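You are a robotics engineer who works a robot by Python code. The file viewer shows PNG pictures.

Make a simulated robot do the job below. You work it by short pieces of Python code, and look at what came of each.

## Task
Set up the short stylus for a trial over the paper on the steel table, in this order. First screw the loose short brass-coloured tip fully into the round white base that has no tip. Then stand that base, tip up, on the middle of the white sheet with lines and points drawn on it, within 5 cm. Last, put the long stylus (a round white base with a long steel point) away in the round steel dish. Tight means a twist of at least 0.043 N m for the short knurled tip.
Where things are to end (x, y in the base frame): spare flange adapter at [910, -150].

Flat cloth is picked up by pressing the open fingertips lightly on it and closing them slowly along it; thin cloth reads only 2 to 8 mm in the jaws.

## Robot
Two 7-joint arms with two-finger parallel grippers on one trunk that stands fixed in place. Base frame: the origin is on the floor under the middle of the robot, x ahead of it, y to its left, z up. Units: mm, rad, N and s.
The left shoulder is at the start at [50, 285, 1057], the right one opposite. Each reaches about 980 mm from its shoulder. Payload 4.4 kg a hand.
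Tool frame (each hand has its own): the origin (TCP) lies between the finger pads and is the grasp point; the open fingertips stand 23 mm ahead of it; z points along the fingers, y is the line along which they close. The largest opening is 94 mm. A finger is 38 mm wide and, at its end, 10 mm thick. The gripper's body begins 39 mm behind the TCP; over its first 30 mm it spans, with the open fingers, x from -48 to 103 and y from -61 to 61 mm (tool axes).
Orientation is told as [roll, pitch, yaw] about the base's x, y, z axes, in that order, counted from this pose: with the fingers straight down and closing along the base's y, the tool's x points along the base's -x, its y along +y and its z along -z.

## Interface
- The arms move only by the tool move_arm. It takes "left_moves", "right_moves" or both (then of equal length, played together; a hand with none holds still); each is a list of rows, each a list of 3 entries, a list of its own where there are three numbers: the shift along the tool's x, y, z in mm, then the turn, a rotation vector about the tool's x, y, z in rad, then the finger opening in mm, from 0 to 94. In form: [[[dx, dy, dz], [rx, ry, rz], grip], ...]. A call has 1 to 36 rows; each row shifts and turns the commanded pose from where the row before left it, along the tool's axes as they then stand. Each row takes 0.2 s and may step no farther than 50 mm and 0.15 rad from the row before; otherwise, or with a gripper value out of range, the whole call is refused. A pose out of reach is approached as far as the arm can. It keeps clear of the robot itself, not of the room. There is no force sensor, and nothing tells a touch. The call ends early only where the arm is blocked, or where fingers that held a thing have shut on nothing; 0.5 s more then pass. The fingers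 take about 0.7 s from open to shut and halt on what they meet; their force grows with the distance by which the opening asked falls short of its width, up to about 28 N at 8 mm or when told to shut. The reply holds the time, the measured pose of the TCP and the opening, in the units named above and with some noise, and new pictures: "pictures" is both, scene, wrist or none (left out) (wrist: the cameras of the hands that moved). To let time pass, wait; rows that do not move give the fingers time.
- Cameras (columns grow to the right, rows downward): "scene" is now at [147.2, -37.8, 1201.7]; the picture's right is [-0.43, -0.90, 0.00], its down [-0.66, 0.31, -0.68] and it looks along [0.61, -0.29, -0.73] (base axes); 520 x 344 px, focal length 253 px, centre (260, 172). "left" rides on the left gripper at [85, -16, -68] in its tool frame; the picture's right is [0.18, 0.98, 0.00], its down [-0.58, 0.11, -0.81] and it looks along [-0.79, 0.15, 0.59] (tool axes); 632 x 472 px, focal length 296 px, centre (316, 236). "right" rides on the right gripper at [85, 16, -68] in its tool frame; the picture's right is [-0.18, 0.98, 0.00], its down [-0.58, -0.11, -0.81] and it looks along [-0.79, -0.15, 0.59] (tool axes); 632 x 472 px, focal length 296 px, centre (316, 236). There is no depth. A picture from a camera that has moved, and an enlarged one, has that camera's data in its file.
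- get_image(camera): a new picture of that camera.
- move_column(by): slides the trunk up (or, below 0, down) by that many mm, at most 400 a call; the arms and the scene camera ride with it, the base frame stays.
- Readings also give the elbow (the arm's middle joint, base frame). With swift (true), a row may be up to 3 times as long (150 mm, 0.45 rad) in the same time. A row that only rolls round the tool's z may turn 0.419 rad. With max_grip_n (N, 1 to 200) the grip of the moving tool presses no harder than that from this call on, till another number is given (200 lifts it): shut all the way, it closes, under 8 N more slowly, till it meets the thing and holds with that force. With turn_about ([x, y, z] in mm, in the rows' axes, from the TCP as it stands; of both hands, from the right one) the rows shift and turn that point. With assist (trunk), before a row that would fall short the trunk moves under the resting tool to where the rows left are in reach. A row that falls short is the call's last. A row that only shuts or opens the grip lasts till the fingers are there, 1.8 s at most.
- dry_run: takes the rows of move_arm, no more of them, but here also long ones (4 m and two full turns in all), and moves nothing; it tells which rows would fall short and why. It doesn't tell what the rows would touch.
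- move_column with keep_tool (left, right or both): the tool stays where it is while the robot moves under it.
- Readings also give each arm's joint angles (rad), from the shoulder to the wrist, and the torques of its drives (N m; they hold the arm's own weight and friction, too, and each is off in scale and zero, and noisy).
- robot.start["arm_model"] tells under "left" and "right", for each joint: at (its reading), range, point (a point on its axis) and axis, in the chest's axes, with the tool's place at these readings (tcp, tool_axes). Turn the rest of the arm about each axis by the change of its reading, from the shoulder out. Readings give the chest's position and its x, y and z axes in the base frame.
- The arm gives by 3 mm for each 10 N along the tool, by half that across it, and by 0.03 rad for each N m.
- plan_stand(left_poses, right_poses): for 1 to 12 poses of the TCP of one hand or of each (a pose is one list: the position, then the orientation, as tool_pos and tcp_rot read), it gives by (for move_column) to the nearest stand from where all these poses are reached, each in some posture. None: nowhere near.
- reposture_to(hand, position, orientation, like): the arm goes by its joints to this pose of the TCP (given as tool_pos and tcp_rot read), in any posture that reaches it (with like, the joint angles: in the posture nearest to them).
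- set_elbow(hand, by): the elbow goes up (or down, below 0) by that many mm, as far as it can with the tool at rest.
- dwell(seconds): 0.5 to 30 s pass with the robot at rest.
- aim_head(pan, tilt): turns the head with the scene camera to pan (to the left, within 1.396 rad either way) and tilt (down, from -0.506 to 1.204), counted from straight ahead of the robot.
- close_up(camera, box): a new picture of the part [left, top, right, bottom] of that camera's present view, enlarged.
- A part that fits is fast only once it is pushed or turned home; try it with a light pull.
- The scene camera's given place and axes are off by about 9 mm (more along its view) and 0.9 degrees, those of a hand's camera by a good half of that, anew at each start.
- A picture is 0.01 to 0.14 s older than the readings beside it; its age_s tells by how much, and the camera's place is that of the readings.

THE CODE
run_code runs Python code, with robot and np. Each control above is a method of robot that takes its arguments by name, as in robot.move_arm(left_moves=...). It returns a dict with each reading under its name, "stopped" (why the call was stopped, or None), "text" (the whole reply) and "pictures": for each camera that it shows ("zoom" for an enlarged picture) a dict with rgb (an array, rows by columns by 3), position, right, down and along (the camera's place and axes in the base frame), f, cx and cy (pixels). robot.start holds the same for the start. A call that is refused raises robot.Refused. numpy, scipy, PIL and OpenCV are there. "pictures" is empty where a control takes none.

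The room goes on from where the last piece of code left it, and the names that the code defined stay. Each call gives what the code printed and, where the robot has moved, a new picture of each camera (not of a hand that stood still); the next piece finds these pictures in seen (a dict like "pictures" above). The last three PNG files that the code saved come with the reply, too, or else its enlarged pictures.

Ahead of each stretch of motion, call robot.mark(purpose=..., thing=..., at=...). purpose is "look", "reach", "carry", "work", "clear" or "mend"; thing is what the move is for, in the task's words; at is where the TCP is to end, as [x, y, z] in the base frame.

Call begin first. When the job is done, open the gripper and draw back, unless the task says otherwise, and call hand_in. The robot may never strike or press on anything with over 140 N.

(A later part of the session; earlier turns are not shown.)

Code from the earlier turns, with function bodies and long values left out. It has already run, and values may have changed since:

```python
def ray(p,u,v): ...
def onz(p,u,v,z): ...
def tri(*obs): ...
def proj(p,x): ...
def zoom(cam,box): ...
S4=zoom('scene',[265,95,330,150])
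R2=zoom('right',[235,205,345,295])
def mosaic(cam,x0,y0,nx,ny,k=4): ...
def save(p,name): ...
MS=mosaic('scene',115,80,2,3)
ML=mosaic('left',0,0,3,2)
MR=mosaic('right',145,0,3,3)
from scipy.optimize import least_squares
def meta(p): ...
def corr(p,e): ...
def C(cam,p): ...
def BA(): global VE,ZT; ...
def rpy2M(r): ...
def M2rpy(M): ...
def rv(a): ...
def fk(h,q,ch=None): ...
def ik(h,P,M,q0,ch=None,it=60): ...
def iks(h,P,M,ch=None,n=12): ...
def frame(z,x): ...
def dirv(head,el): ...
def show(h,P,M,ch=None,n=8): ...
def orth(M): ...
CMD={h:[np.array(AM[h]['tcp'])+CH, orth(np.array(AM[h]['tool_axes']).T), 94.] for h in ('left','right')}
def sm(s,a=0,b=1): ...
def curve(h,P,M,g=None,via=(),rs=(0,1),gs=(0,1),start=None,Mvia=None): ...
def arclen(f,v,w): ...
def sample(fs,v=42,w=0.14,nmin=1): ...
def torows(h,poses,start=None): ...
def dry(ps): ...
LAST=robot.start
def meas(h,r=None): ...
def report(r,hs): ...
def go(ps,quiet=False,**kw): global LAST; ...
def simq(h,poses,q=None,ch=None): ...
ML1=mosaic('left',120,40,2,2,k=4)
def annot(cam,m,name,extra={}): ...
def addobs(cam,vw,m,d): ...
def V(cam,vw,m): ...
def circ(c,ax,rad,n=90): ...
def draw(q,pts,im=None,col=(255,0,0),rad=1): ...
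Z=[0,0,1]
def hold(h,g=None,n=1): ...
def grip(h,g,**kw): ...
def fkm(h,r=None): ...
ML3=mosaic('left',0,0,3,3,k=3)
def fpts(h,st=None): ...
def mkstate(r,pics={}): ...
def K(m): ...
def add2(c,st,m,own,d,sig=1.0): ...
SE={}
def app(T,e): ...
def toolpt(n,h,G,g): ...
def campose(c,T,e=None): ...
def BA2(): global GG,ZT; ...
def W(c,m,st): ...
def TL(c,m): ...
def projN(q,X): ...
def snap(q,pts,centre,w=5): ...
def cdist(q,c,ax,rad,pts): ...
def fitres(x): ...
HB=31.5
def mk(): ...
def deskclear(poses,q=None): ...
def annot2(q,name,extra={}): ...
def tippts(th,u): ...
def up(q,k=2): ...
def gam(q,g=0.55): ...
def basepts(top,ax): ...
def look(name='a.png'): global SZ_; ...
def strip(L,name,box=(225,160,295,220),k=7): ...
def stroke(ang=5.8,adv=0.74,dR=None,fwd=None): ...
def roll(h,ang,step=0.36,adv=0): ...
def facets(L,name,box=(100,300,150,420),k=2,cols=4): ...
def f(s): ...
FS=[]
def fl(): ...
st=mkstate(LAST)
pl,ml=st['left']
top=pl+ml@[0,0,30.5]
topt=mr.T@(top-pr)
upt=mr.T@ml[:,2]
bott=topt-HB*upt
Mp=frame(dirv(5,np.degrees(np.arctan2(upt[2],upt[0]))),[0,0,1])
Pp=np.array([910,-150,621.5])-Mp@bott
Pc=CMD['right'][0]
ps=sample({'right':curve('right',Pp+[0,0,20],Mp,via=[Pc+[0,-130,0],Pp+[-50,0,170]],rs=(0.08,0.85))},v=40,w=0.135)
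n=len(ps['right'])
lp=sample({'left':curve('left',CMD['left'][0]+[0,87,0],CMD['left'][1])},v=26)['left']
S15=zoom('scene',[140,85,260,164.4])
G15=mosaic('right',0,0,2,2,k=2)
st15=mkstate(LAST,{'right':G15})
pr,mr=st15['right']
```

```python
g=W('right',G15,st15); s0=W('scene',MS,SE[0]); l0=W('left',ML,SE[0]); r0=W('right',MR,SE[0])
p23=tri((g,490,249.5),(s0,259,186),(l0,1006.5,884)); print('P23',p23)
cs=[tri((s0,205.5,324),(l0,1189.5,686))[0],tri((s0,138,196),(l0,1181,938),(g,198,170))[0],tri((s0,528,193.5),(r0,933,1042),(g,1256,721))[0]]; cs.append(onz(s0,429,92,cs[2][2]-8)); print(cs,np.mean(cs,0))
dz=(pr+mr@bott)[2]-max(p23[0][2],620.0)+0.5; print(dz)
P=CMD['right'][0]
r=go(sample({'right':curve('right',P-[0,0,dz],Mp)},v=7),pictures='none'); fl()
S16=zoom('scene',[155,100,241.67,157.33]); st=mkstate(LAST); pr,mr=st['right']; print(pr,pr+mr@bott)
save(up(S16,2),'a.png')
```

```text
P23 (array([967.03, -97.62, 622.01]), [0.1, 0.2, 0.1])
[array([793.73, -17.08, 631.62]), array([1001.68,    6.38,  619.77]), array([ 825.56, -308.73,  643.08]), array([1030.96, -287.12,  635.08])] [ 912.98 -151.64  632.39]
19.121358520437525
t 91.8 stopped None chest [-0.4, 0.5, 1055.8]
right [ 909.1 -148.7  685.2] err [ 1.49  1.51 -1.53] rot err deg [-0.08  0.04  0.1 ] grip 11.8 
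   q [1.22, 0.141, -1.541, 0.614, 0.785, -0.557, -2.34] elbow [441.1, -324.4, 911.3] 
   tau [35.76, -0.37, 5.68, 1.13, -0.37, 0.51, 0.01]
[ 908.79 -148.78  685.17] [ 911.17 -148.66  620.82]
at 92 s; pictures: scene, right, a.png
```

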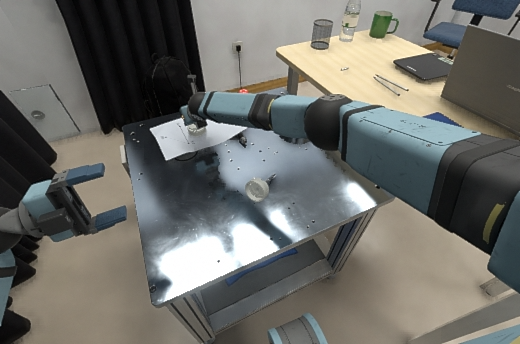

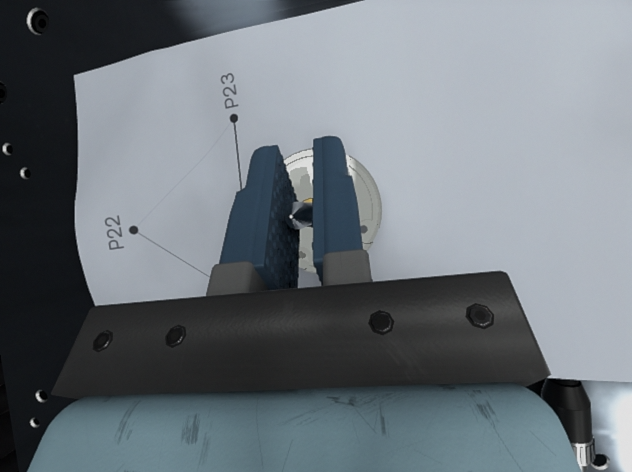

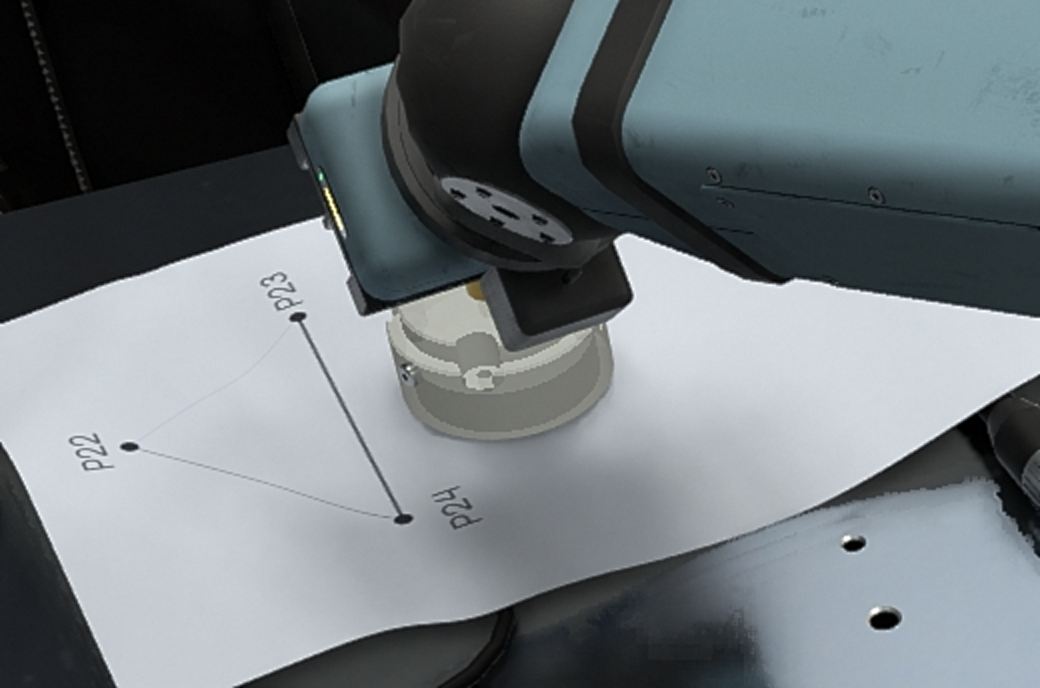

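```python
P=CMD['right'][0]
r=go({'right':[[P-[0,0,1.6],Mp,0]]},pictures='none'); st=mkstate(LAST); pr,mr=st['right']; print(pr+mr@bott)
if r['right_joint torques'][0]<34.2:
    robot.mark(purpose='clear',thing='round white base with the short tip',at=[908,-150,685])
    r=grip('right',40)
LS=zoom('scene',[220,160,306.67,217.33]); LS_st=mkstate(LAST)
```

```text
t 92.3 stopped None chest [-0.4, 0.6, 1055.8]
right [ 910.1 -149.5  683.5] err [ 2.49  0.71 -1.63] rot err deg [-0.08  0.04  0.1 ] grip 11.8 
   q [1.218, 0.14, -1.541, 0.609, 0.785, -0.555, -2.34] elbow [442.4, -325.9, 912.6] 
   tau [35.62, -0.53, 5.56, 1.49, -0.28, 0.46, -0.01]
[ 911.53 -149.84  619.08]
at 92 s; pictures: scene, 216_zoom.png
```

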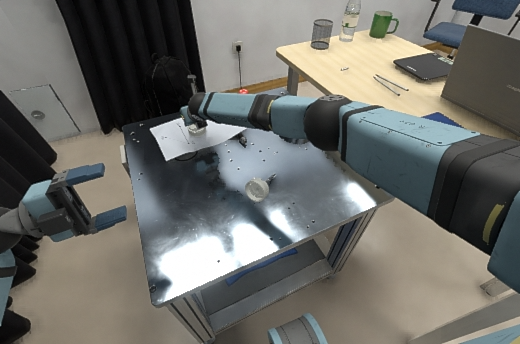

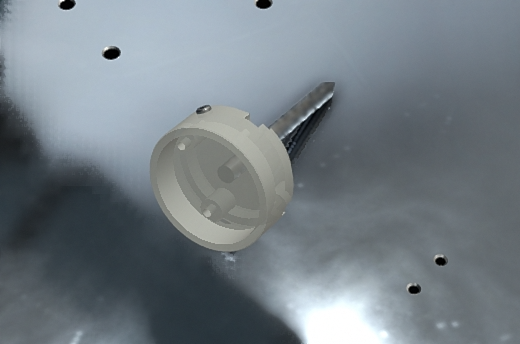

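```python
P=CMD['right'][0]
r=go({'right':[[P-[0,0,1.6],Mp,0]]},pictures='none'); st=mkstate(LAST); pr,mr=st['right']; print(pr+mr@bott); fl()
if r['right_joint torques'][0]<34.5:
    robot.mark(purpose='clear',thing='round white base with the short tip',at=[908,-150,683])
    r=grip('right',40); fl()
S17=zoom('scene',[155,100,241.67,157.33]); save(up(S17,2),'a.png'); facets(FS[-3:],'b.png',box=(120,400,130,380),k=2,cols=3)
```

```text
t 93.0 stopped None chest [-0.7, 0.6, 1055.8]
right [ 910.  -149.5  683.3] err [ 2.39  0.71 -0.23] rot err deg [-0.11 -0.07 -0.11] grip 11.8 
   q [1.218, 0.138, -1.541, 0.607, 0.784, -0.553, -2.339] elbow [442.4, -325.9, 912.6] 
   tau [33.7, -1.18, 4.92, 0.47, -0.14, 0.43, -0.01]
[ 911.65 -149.13  619.3 ]
t 94.5 stopped None chest [-0.6, 0.6, 1055.7]
right [ 907.7 -149.4  682.5] err [ 0.09  0.81 -1.03] rot err deg [-0.11 -0.07 -0.11] grip 39.6 
   q [1.216, 0.138, -1.541, 0.607, 0.784, -0.552, -2.339] elbow [443.9, -322.6, 911.2] 
   tau [35.72, -1.34, 5.37, 1.02, -0.24, 0.44, -0.08]
at 94 s; pictures: scene, right, a.png, b.png
```

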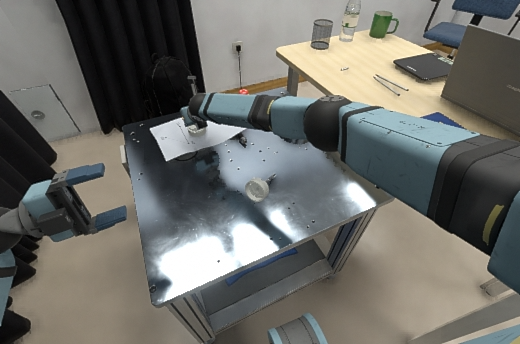

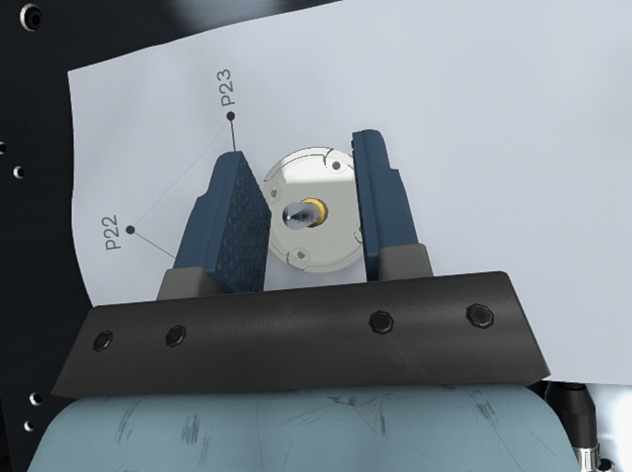

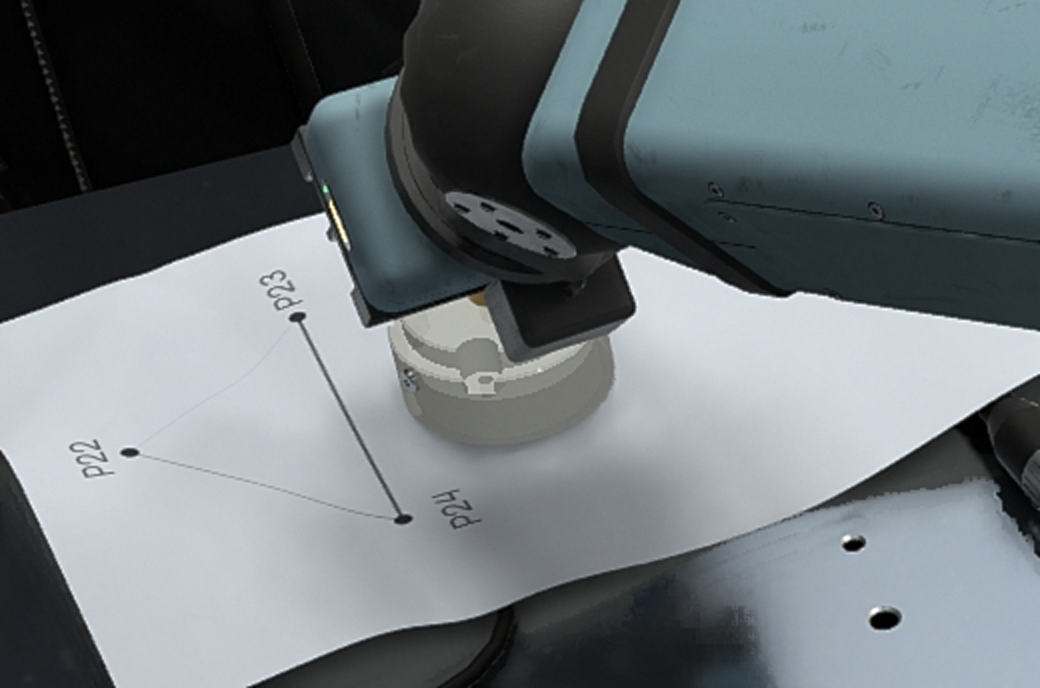

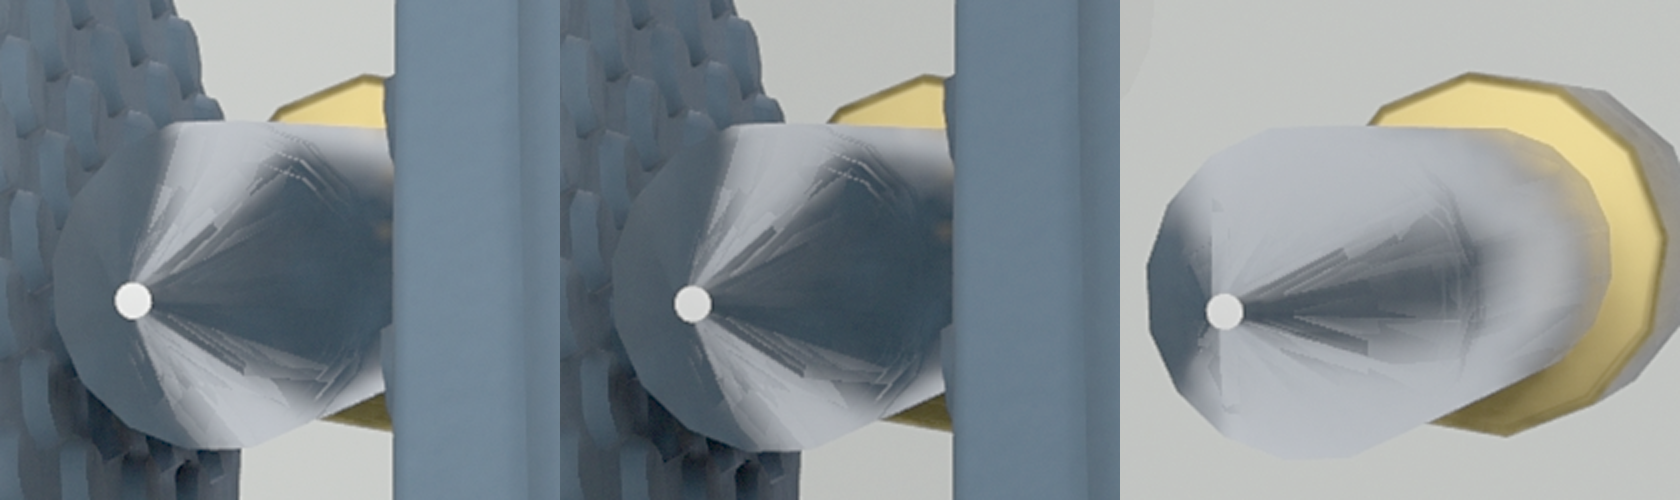

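```python
ls=W('scene',LS,LS_st); l1=W('left',ML1,SE[1])
lp,e=tri((ls,335,82),(r0,918,705)); print('point',lp,e)
ea=snap(ls,[(150,170),(158,205),(178,232),(203,248),(228,251),(163,140)],(211,189),3); eb=snap(l1,[(680,320),(695,370),(685,425),(650,462),(610,472)],(613,380),4); eb=np.vstack([eb,[(532,380),(547,325),(590,291)]])
def f(x):
    ax=(lp-x)/np.linalg.norm(lp-x); return np.r_[cdist(ls,x,ax,31.2,ea),cdist(l1,x,ax,31.2,eb)]
s=least_squares(f,[555,-235,655.]); LB=s.x; LA=(lp-LB)/np.linalg.norm(lp-LB); LL=np.linalg.norm(lp-LB); print(LB,LA,LL,np.degrees(np.arctan2(LA[1],LA[0])),np.degrees(np.arcsin(LA[2])),s.fun)
s4=W('scene',S4,SE[0]); rr=W('right',R2,SE[0]); l3=W('left',ML3,SE[3])
pa=np.array([(139,117),(175,68),(258,51),(345,72),(398,140),(360,188),(275,203),(185,178)],float); pb=np.array([(100,325),(150,265),(270,240),(400,262),(480,345),(420,405),(305,428),(180,400)],float)
s=least_squares(lambda x:np.r_[cdist(s4,x[:3],Z,x[3],pa),cdist(rr,x[:3],Z,x[3],pb)],[800,-503,670,70.]); DR=s.x; print('rim',DR,s.fun)
fa=np.array([(157,150),(190,115),(255,103),(330,120),(369,165)],float); fb=np.array([(142,282),(200,333),(303,356),(400,337),(447,295)],float)
s=least_squares(lambda x:np.r_[cdist(s4,x[:3],Z,x[3],fa),cdist(rr,x[:3],Z,x[3],fb),proj(s4,x[:3])-[263,165],proj(rr,x[:3])-[294,279]],[800,-503,632,57.]); DF=s.x; print('floor',DF,s.fun)
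im=draw(s4,np.vstack([circ(DR[:3],Z,DR[3]),circ(DF[:3],Z,DF[3])]),rad=0); im2=draw(ls,basepts(LB+HB*LA,LA),rad=0); save(np.hstack([im,im2]),'a.png')
```

```text
point [ 606.29 -308.87  621.1 ] [0.3, 0.3]
[ 544.95 -209.32  657.51] [ 0.5  -0.81 -0.3 ] 122.47139773684431 -58.35713939269531 -17.292841589687654 [-1.27  0.19  1.04  1.82  2.57 -2.6  -0.87 -0.13  0.64  1.28  1.55 -1.01
  3.9   2.74]
rim [ 799.51 -502.14  660.12   74.9 ] [ 0.25 -2.42 -2.48 -1.1  -0.89 -1.95 -0.5   1.56  0.3   0.45  0.35  0.43
 -0.3   1.25 -1.14  4.75]
floor [ 800.01 -502.7   630.76   63.45] [-0.25 -1.63 -1.28 -2.62 -0.73  2.02  1.88 -0.62  0.57  0.05 -0.99 -0.14
  0.58  1.09]
at 94 s; pictures: a.png
```

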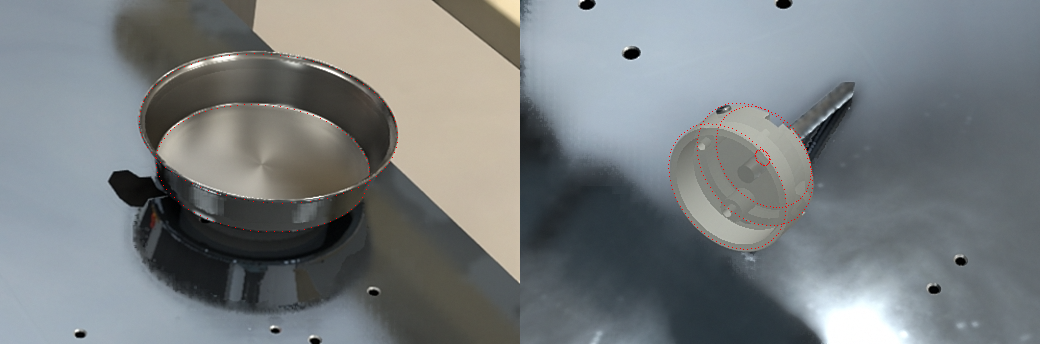

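```python
hd=LA*[1,1,0]; hd/=np.linalg.norm(hd); Mg=frame([0,0,-1],hd); Pg=np.r_[(LB+24*hd)[:2],665.0]; P=CMD['right'][0]
ps=sample({'right':curve('right',Pg+[0,0,65],Mg,g=86,via=[P+[-90,-5,100],Pg+[20,0,150]],rs=(0.12,0.92),gs=(0.1,0.6))}); print(Pg,len(ps['right']),deskclear(ps['right']),[p[0] for p in ps['right'][:3]]); d=dry(ps)
if 'every row is in reach' in d['text']:
    robot.mark(purpose='reach',thing='long stylus',at=[float(x) for x in np.round(Pg)])
    r=go(ps,pictures='none')
    G18=mosaic('right',105,0,2,2,k=3); st18=mkstate(LAST,{'right':G18}); q=W('right',G18,st18); print(st18['right'][0])
    save(draw(q,np.vstack([basepts(LB+HB*LA,LA),[LB+LA*t for t in range(35,123,5)]])),'a.png')
```

```text
[ 557.54 -229.75  665.  ] 14 (169, 107, array([ 1.06,  0.76, -1.31,  1.81,  1.19, -1.56, -1.11])) [array([ 896.32, -151.11,  695.  ]), array([ 871.35, -154.44,  715.11]), array([ 840.96, -159.93,  733.66])]
every row is in reach
t 97.7 stopped None chest [-0.5, 0.6, 1056.5]
right [ 558.8 -229.6  728.8] err [ 1.26  0.15 -1.2 ] rot err deg [-0.04 -0.16 -0.  ] grip 85.1 
   q [1.059, 0.754, -1.316, 1.81, 1.192, -1.553, -1.112] elbow [332.8, -557.8, 905.2] 
   tau [23.45, 4.03, 9.58, 3.21, -0.13, 0.04, -0.07]
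[ 558.67 -229.21  728.63]
at 98 s; pictures: scene, right, a.png
```

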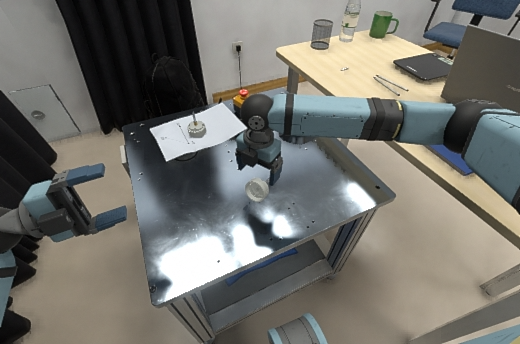

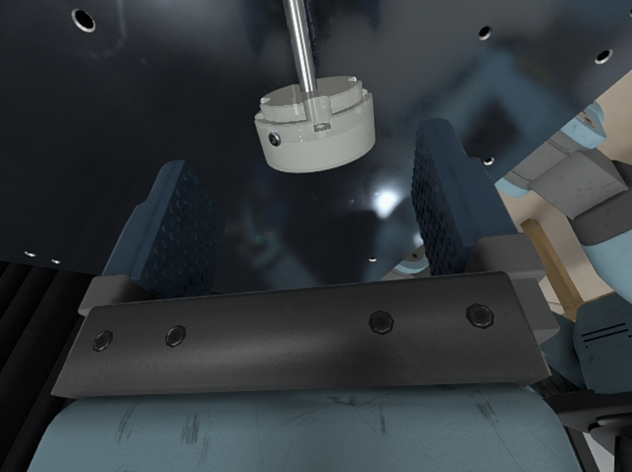

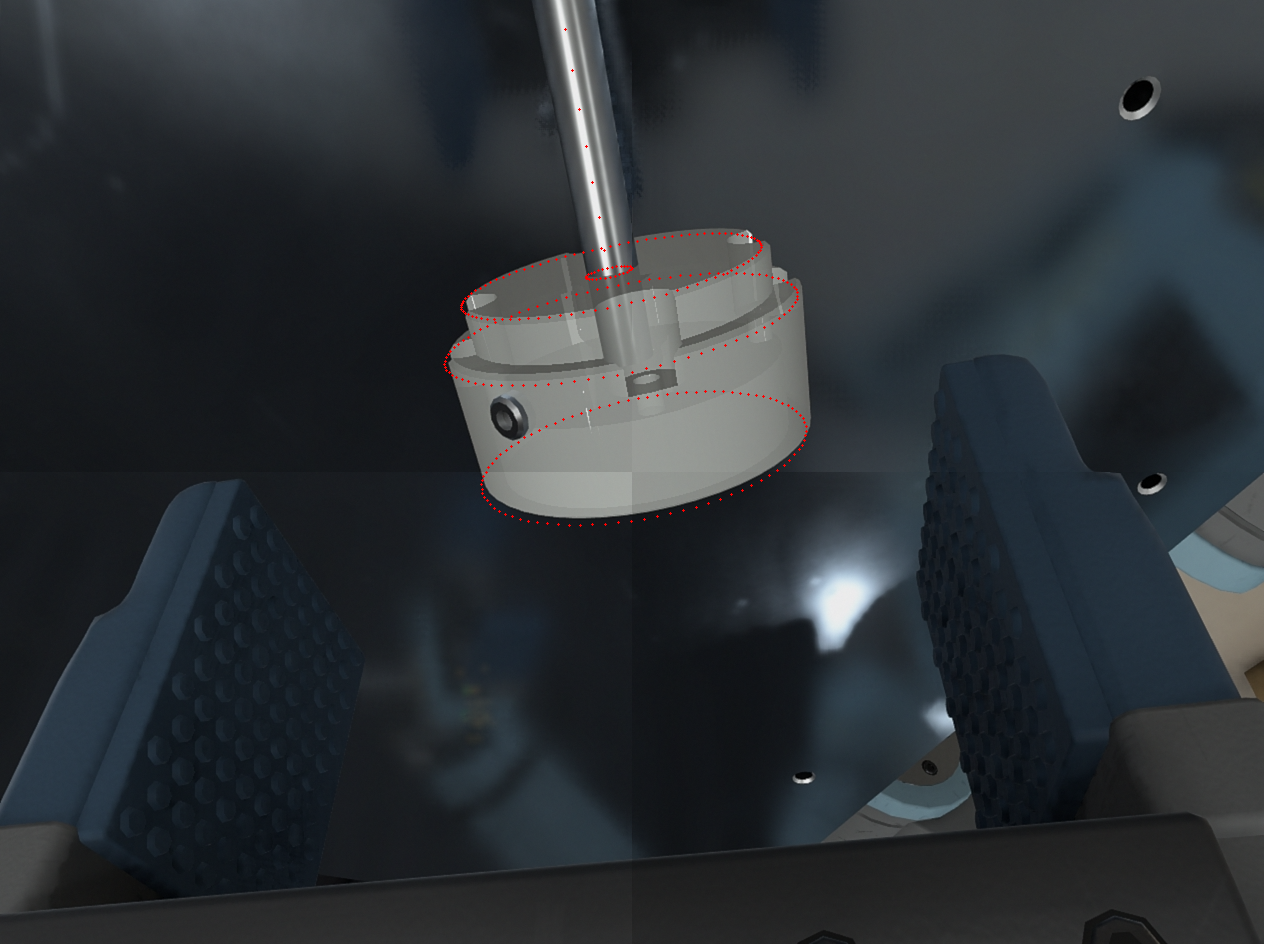

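```python
ec=snap(q,[(495,500),(540,514),(590,517),(650,512),(710,497),(760,477),(800,447)],(645,400),6)
def f(x):
    ax=(lp-x)/np.linalg.norm(lp-x); return np.r_[cdist(ls,x,ax,31.2,ea),cdist(l1,x,ax,31.2,eb[:5]),cdist(q,x,ax,31.2,ec)/2]
s=least_squares(f,LB); LB=s.x; LA=(lp-LB)/np.linalg.norm(lp-LB); LL=np.linalg.norm(lp-LB); print(LB,LA,LL,s.fun)
r=go(sample({'right':curve('right',[556.3,-230.8,665.5],Mg,via=[[556.3,-230.8,700]])},v=26),pictures='none')
if r['right_joint torques'][0]>18: r=grip('right',0)
G19=mosaic('right',105,0,2,2,k=3); st19=mkstate(LAST,{'right':G19}); q=W('right',G19,st19); print(st19['right'][0])
save(draw(q,np.vstack([basepts(LB+HB*LA,LA),[LB+LA*t for t in np.linspace(35,LL,15)]])),'a.png')
```

```text
[ 544.62 -209.91  655.91] [ 0.51 -0.81 -0.29] 121.69705351606089 [ 0.15  0.72  0.89  0.91  0.73  0.11  0.57 -0.32 -0.57 -0.64 -0.72  0.42
  0.25  0.2   0.15  0.02 -0.02 -0.15]
t 99.0 stopped None chest [-0.8, -0.4, 1058.0]
right [ 557.1 -232.2  664.1] err [ 0.8 -1.4 -1.4] rot err deg [-0.04  0.18  0.11] grip 85.1 
   q [0.993, 0.735, -1.37, 1.738, 1.122, -1.45, -1.136] elbow [325.2, -553.0, 882.4] 
   tau [23.77, 4.99, 8.7, 3.91, -0.11, 0.12, -0.03]
t 100.2 stopped None chest [-0.8, -0.4, 1058.0]
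right [ 557.  -232.2  664.2] err [ 0.7 -1.4 -1.3] rot err deg [-0.04  0.18  0.11] grip 61.4 
   q [0.993, 0.735, -1.37, 1.738, 1.121, -1.45, -1.134] elbow [325.2, -553.0, 882.4] 
   tau [23.31, 4.44, 9.18, 3.61, -0.02, -0.03, -0.02]
[ 557.03 -232.17  664.64]
at 100 s; pictures: scene, right, a.png
```

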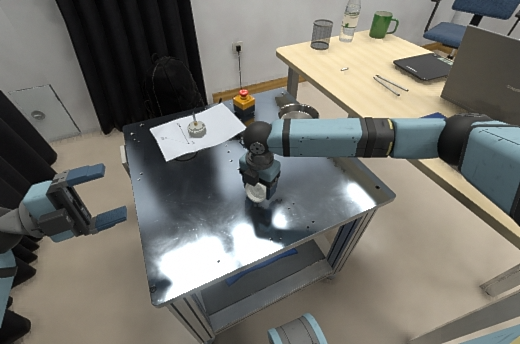

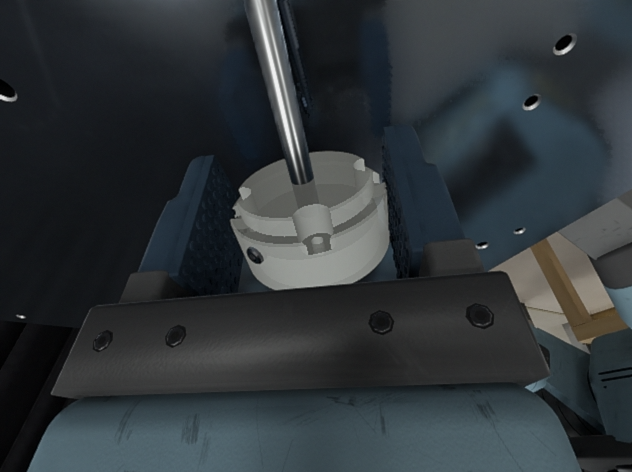

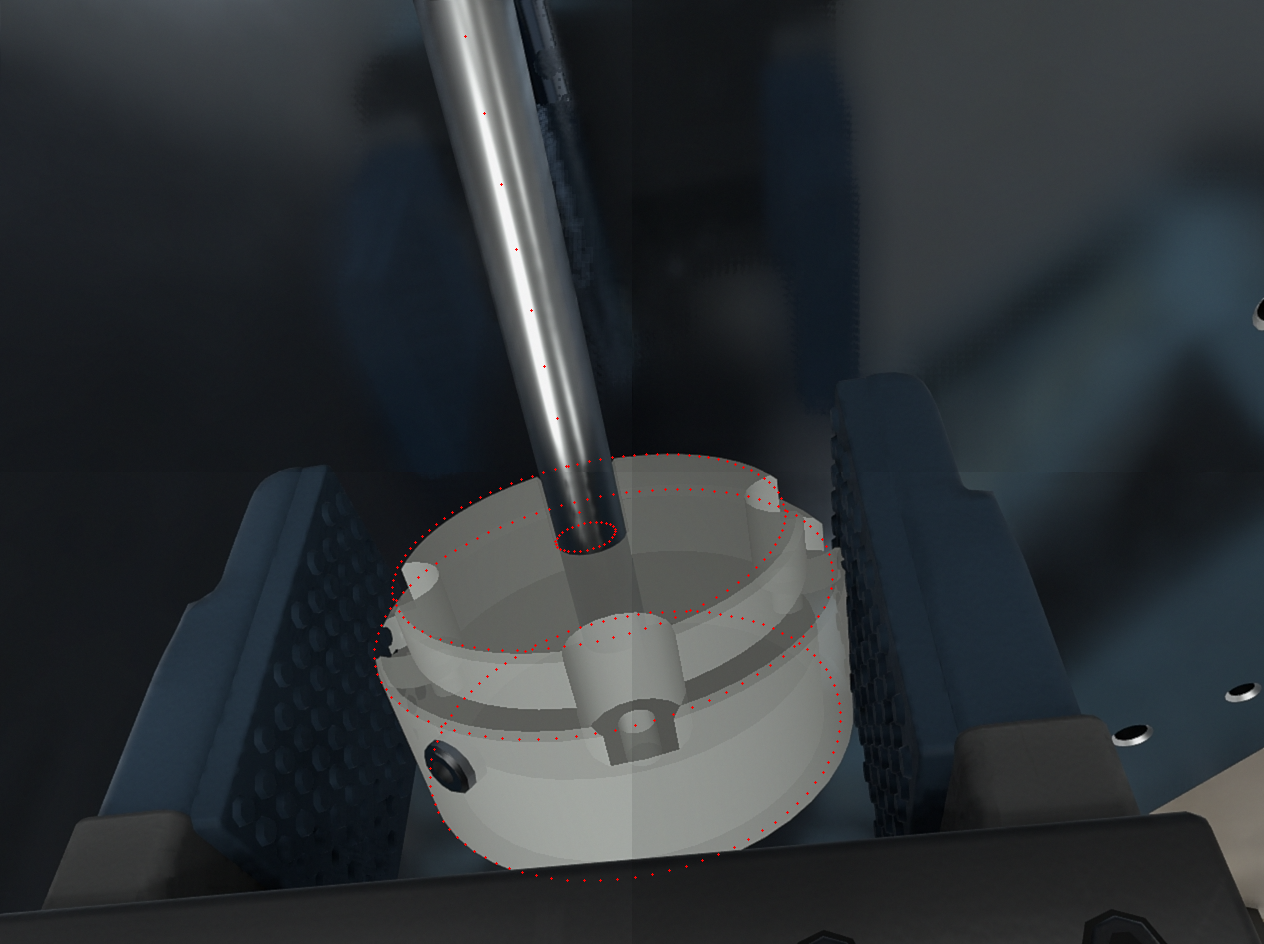

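```python
pr,mr=st19['right']; LBt=mr.T@(LB-pr); LPt=mr.T@(lp-pr); print(LBt,LPt); LBt[1]=0; LPt[1]=0
hd2=dirv(-22,0); Md=frame([0,0,-1],hd2); Pd=np.r_[(np.array([799.8,-502.4,0])-29.3*hd2)[:2],pr[2]+DF[2]-ZT]+[-0.7,0.5,1.2]; P=CMD['right'][0]
ps=sample({'right':curve('right',Pd+[0,0,42],Md,via=[P+[0,0,120],Pd+[-10,10,130]],rs=(0.1,0.9))},v=38); print(Pd,deskclear(ps['right']),[p[0] for p in ps['right']]); d=dry({'right':ps['right']+[[Pd,Md,0],[Pd+[-30,20,100],Md,70]]})
if 'every row is in reach' in d['text']:
    robot.mark(purpose='carry',thing='long stylus',at=[float(x) for x in np.round(Pd)])
    r=go(ps,pictures='none')
    G20=mosaic('right',0,0,2,2,k=2); S20=zoom('scene',[250,90,336.67,147.33]); st20=mkstate(LAST,{'right':G20}); pr,mr=st20['right']; print(pr)
    lb,lpp=pr+mr@LBt,pr+mr@LPt; la=(lpp-lb)/LL; print(lb,lpp)
    pts=np.vstack([basepts(lb+HB*la,la),[lb+la*t for t in np.linspace(35,LL,15)],circ(DR[:3],Z,DR[3],180),circ(DF[:3],Z,DF[3],180),[DF[:3]]])
    save(draw(W('right',G20,st20),pts),'a.png'); save(draw(up(W('scene',S20,st20)),pts,rad=0),'b.png')
```

```text
[-25.46  -1.12   8.73] [91.16 -1.77 43.53]
[ 771.93 -490.92  677.07] (156, 101, array([ 1.23,  0.65, -1.31,  0.8 ,  1.34, -1.42, -2.63])) [array([ 557.38, -232.11,  680.22]), array([ 565.57, -242.07,  706.73]), array([ 583.01, -263.27,  731.48]), array([ 603.92, -288.66,  748.58]), array([ 626.3 , -315.82,  760.32]), array([ 649.41, -343.84,  767.95]), array([ 672.9 , -372.28,  772.03]), array([ 696.54, -400.88,  772.61]), array([ 720.12, -429.33,  769.2 ]), array([ 743.14, -457.  ,  760.31]), array([ 761.1 , -478.42,  745.4 ]), array([ 769.8 , -488.58,  729.16]), array([ 771.93, -490.92,  719.07])]
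every row is in reach
t 103.3 stopped None chest [-0.8, -0.4, 1057.7]
right [ 773.3 -490.8  719.7] err [1.37 0.12 0.63] rot err deg [-0.39 -0.21 -0.04] grip 61.4 
   q [1.223, 0.646, -1.29, 0.798, 1.321, -1.422, -2.625] elbow [378.0, -521.3, 942.8] 
   tau [32.07, 4.37, 6.68, 1.7, -0.17, 0.08, -0.05]
[ 772.89 -491.42  719.94]
[ 749.33 -481.91  711.06] [ 857.55 -525.87  676.94]
at 103 s; pictures: scene, right, a.png, b.png
```

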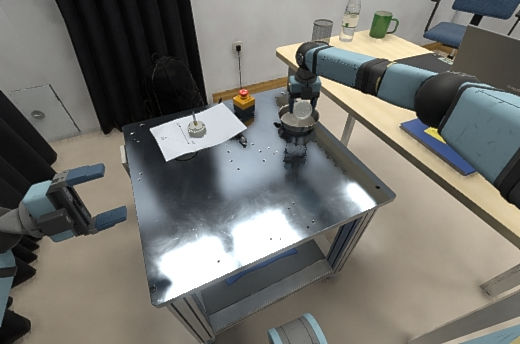

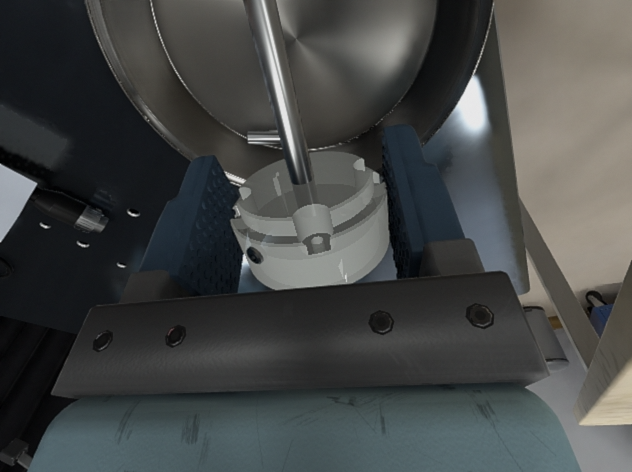

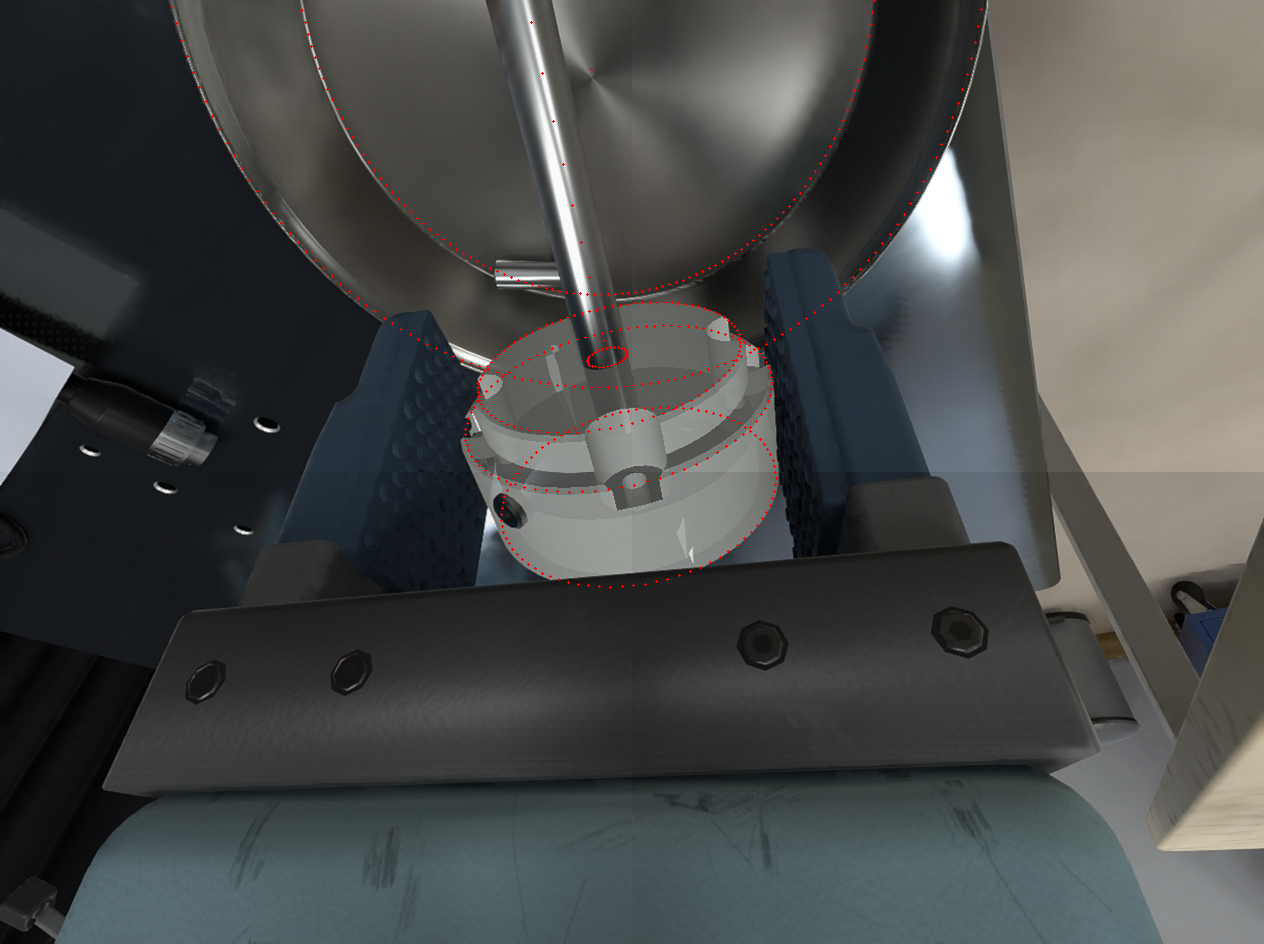

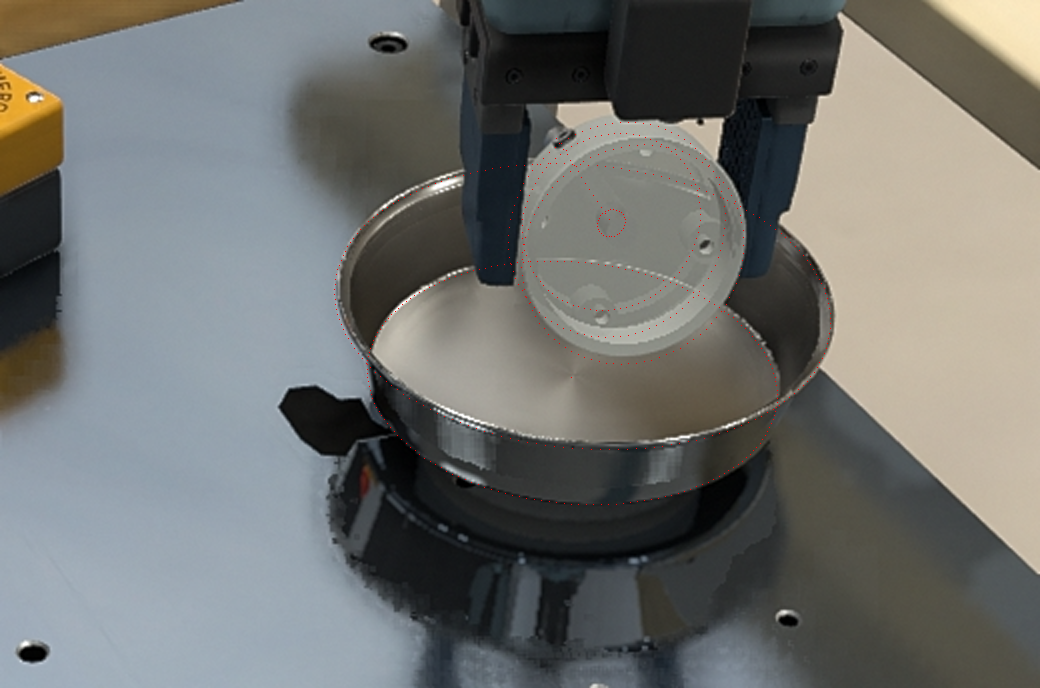

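```python
G21=zoom('right',[225,95,330.3,173.7]); g=W('right',G21,st20); g2=W('right',G20,st20)
for uv in [(497,261),(497,288),(497,275),(558,275),(608,275)]:
    x=onz(g2,*uv,DF[2]+3.5); d=x-DF[:3]; print(x,np.hypot(*d[:2]),np.degrees(np.arctan2(d[1],d[0])))
print(onz(g2,594,78,DF[2]),[np.linalg.norm(onz(g2,*uv,DF[2])-DF[:3]) for uv in [(640,298),(300,0),(380,190),(876,10),(790,218)]])
L21=zoom('left',[0,0,316,236])
print(LAST['text'])
```

```text
[ 775.39 -450.69  634.26] 57.549721291328694 115.32370259225178
[ 768.32 -444.06  634.26] 66.65628560139862 118.3820100086403
[ 771.8  -447.32  634.26] 62.15234884061237 116.98879627710488
[ 761.73 -462.87  634.26] 55.24329312947267 133.85237045532824
[ 753.47 -475.62  634.26] 53.83975919152813 149.80319652333338
[ 798.   -502.22  630.76] [np.float64(66.1007112102761), np.float64(63.42592483877455), np.float64(65.96273998761222), np.float64(64.1912100801573), np.float64(66.43974642831901)]
t: 103.3
left_tool_pos: [525.1, 96.1, 832.3]
left_tcp_rot: [1.57, -0.284, -3.138]
left_gripper_width: 86.5
left_joint angles: [0.291, 0.304, -0.325, 1.852, 1.791, -1.183, -2.377]
left_joint torques: [17.26, 3.12, 5.31, 8.85, 1.1, 0.22, 0.16]
left_elbow: [183.8, 406.3, 675.6]
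right_tool_pos: [773.3, -490.8, 719.7]
right_tcp_rot: [0.005, 0.006, 2.757]
right_gripper_width: 61.4
right_joint angles: [1.223, 0.646, -1.29, 0.798, 1.321, -1.422, -2.625]
right_joint torques: [32.07, 4.37, 6.68, 1.7, -0.17, 0.08, -0.05]
right_elbow: [378.0, -521.3, 942.8]
right joints allow a turn about the tool's z of: [5.585, -0.349]
trunk travel left (down, up): [-136.0, 427.0]
chest position: [-0.8, -0.4, 1057.7]
chest axes: [[1.0, 0.0, 0.0001], [0.0, 1.0, 0.0], [-0.0001, 0.0, 1.0]]
head pan, tilt: [-0.443, 0.822]
at 103 s; pictures: 246_zoom.png, 247_zoom.png
```

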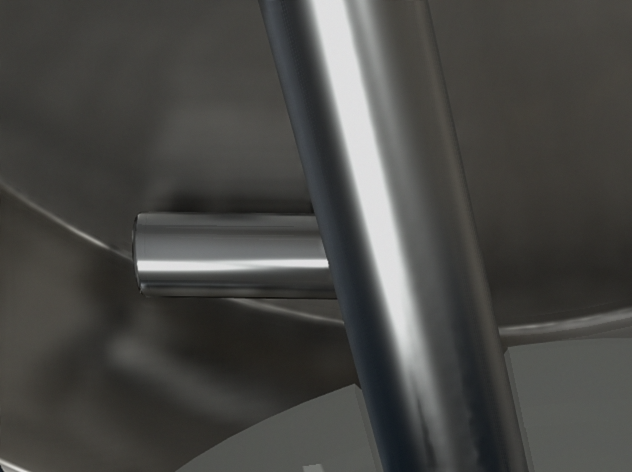

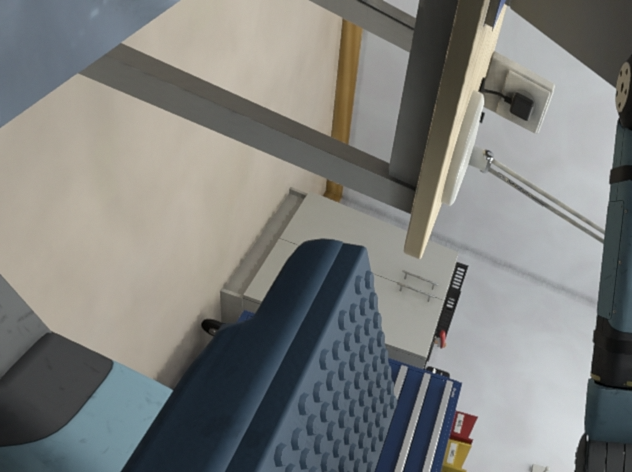

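```python
fc=np.array([(640,299),(301,2),(332,110),(380,190),(440,246),(877,10),(850,130),(790,218),(720,273)],float); pc=np.array([(171,5),(205,110),(260,210),(340,292),(989,10),(955,140),(900,235)],float)
s20=W('scene',S20,st20)
def f(x):
    c=x[:3]; c2=np.r_[x[:2],x[4]]
    return np.r_[cdist(s4,c,Z,x[3],fa)/3,cdist(rr,c,Z,x[3],fb)/3,(proj(s4,c)-[263,165])/3,(proj(rr,c)-[294,279])/3,cdist(g2,c,Z,x[3],fc)/1.5,(proj(g2,c)-[594,78])/1.5,cdist(s4,c2,Z,x[5],pa)/3,cdist(rr,c2,Z,x[5],pb)/3,cdist(g2,c2,Z,x[5],pc)/2]
s=least_squares(f,np.r_[DF,DR[2:]]); print(s.x,np.abs(s.fun).max()); DC=s.x
off=pr-CMD['right'][0]; print(off)
hd2=dirv(-7,0); Md=frame([0,0,-1],hd2); Pd=np.r_[(DC[:3]-29.0*hd2)[:2],st19['right'][0][2]+DC[2]-ZT]-off; P=CMD['right'][0]
ps=sample({'right':curve('right',Pd+[0,0,1],Md,via=[Pd+[0,0,36],Pd+[0,0,26]],rs=(0,0.5))},v=10,w=0.09); print(Pd); d=dry(ps)
for p,m,_ in ps['right']:
    a=p+off+m@LPt-DC[:3]; b=p+off+m@(LBt+[-9,0,29.8])-DC[:3]; print(np.hypot(*a[:2]).round(1),a[2].round(1),np.hypot(*b[:2]).round(1),b[2].round(1))
```

```text
[ 797.86 -501.92  631.16   64.5   661.74   75.41] 2.4486602701407905
[ 0.96 -0.49  0.86]
[ 768.12 -497.89  675.42]
every row is in reach
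63.9 43.7 61.7 48.7
63.4 40.3 62.2 45.3
62.8 35.3 62.8 40.3
62.4 28.7 63.2 33.7
62.2 19.1 63.4 24.1
62.2 10.8 63.5 15.8
62.2 5.3 63.5 10.3
62.2 2.6 63.5 7.6
at 103 s; pictures: scene
```

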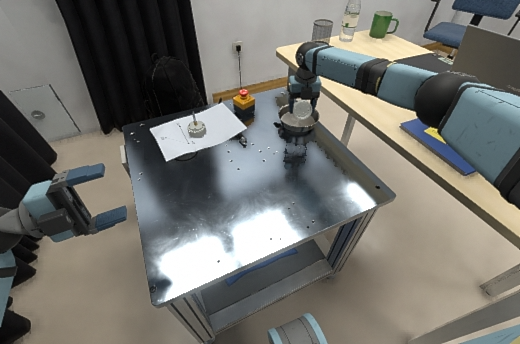

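```python
robot.mark(purpose='carry',thing='long stylus',at=[769,-498,676])
ps=sample({'right':curve('right',Pd,Md,via=[Pd+[0,0,36],Pd+[0,0,26]],rs=(0,0.5))},v=10,w=0.09)
r=go(ps,pictures='none')
G22=mosaic('right',0,0,2,2,k=2); S22=zoom('scene',[250,90,336.67,147.33]); st22=mkstate(LAST,{'right':G22}); pr,mr=st22['right']; print(pr,pr-CMD['right'][0])
lb,lpp=pr+mr@LBt,pr+mr@LPt; la=(lpp-lb)/LL
pts=np.vstack([basepts(lb+HB*la,la),[lb+la*t for t in np.linspace(35,LL,15)],circ([*DC[:2],DC[4]],Z,DC[5],180),circ(DC[:3],Z,DC[3],180)])
save(draw(W('right',G22,st22),pts),'a.png'); save(draw(up(W('scene',S22,st22)),pts,rad=0),'b.png')
```

```text
t 105.1 stopped None chest [-0.9, -0.3, 1056.7]
right [ 768.7 -498.7  678.7] err [ 0.58 -0.81  3.28] rot err deg [-0.28 -0.37 -0.14] grip 61.4 
   q [1.187, 0.623, -1.321, 0.73, 1.344, -1.351, -2.925] elbow [378.3, -513.4, 933.3] 
   tau [28.24, 3.18, 5.28, 2.89, 0.21, 0.62, -0.1]
[ 768.96 -498.98  678.53] [ 0.84 -1.09  3.11]
at 105 s; pictures: scene, right, a.png, b.png
```

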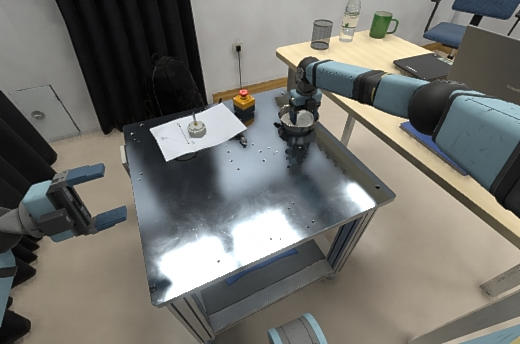

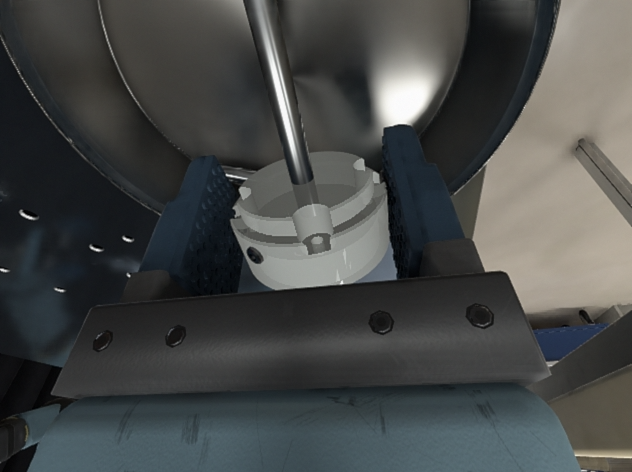

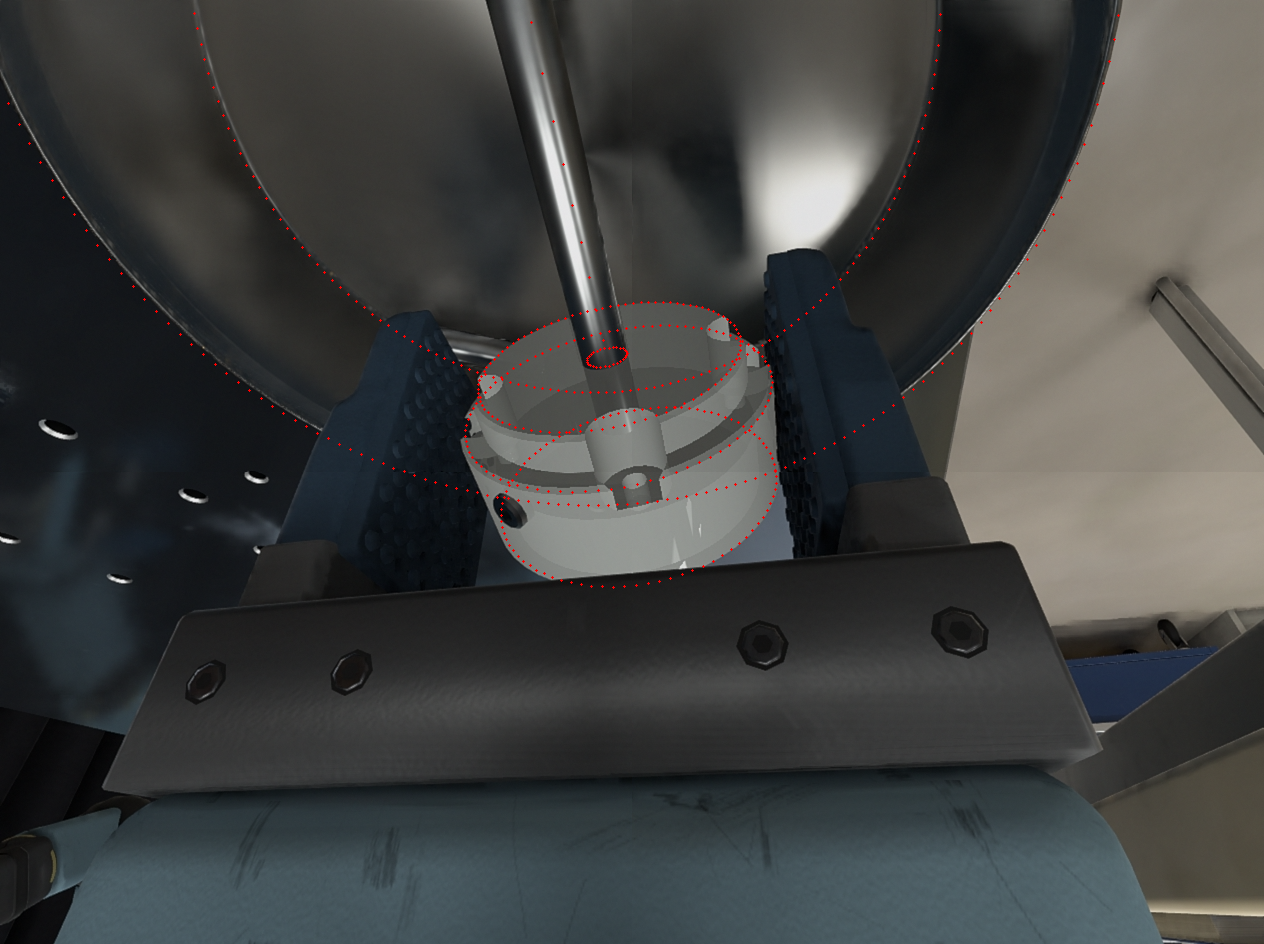

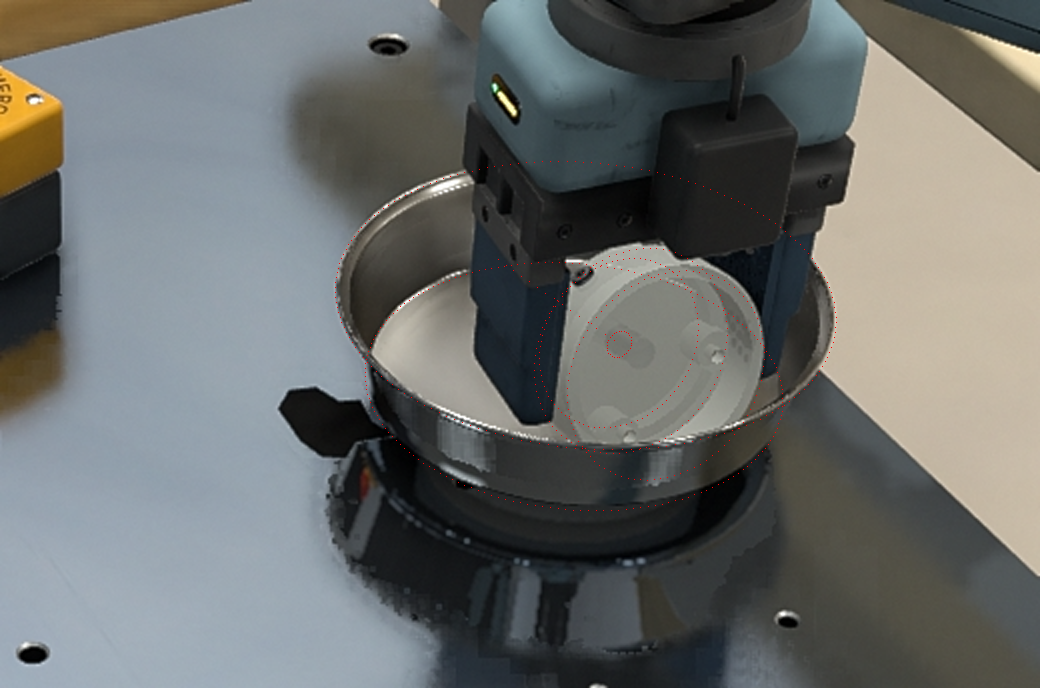

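```python
robot.mark(purpose='clear',thing='long stylus',at=[690,-500,820])
r=grip('right',71)
a=robot.get_image(camera='right')['pictures']['right']
P=CMD['right'][0]
ps=sample({'right':curve('right',[690,-500,820],Md,g=80,via=[P+[0,0,70],P+[0,0,130]],gs=(0.4,0.9))},v=32); print(deskclear(ps['right']),[p[0] for p in ps['right']]); d=dry(ps)
if 'every row is in reach' in d['text']: r=go(ps,pictures='none')
save(a,'c.png')
S23=zoom('scene',[250,90,336.67,147.33]); S24=zoom('scene',[140,90,260,169.4]); st23=mkstate(LAST); save(up(S23),'a.png'); save(up(S24),'b.png')
```

```text
t 106.0 stopped None chest [-0.3, 0.4, 1056.8]
right [ 770.1 -498.2  674.6] err [ 1.98 -0.31 -0.82] rot err deg [ 0.    0.   -0.25] grip 70.6 
   q [1.185, 0.614, -1.321, 0.716, 1.346, -1.353, -2.93] elbow [380.4, -510.3, 926.1] 
   tau [30.87, 5.27, 6.25, 1.44, 0.03, -0.16, -0.06]
(210, 125, array([ 1.28,  0.93, -1.28,  1.29,  1.39, -1.57, -2.69])) [array([ 768.1 , -497.89,  687.87]), array([ 767.63, -497.91,  712.76]), array([ 764.77, -497.98,  743.73]), array([ 756.24, -498.21,  773.57]), array([ 738.13, -498.7 ,  798.59]), array([ 715.56, -499.31,  812.57]), array([ 698.69, -499.77,  818.11]), array([ 690., -500.,  820.])]
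every row is in reach
t 108.1 stopped None chest [-0.2, 0.4, 1057.0]
right [ 690.8 -500.4  819. ] err [ 0.8 -0.4 -1. ] rot err deg [-0.37 -0.19 -0.14] grip 79.8 
   q [1.272, 0.93, -1.276, 1.288, 1.381, -1.571, -2.686] elbow [303.3, -609.3, 983.7] 
   tau [26.58, 5.93, 9.92, 1.45, 0.09, -0.07, -0.03]
at 108 s; pictures: scene, right, c.png, a.png, b.png
```

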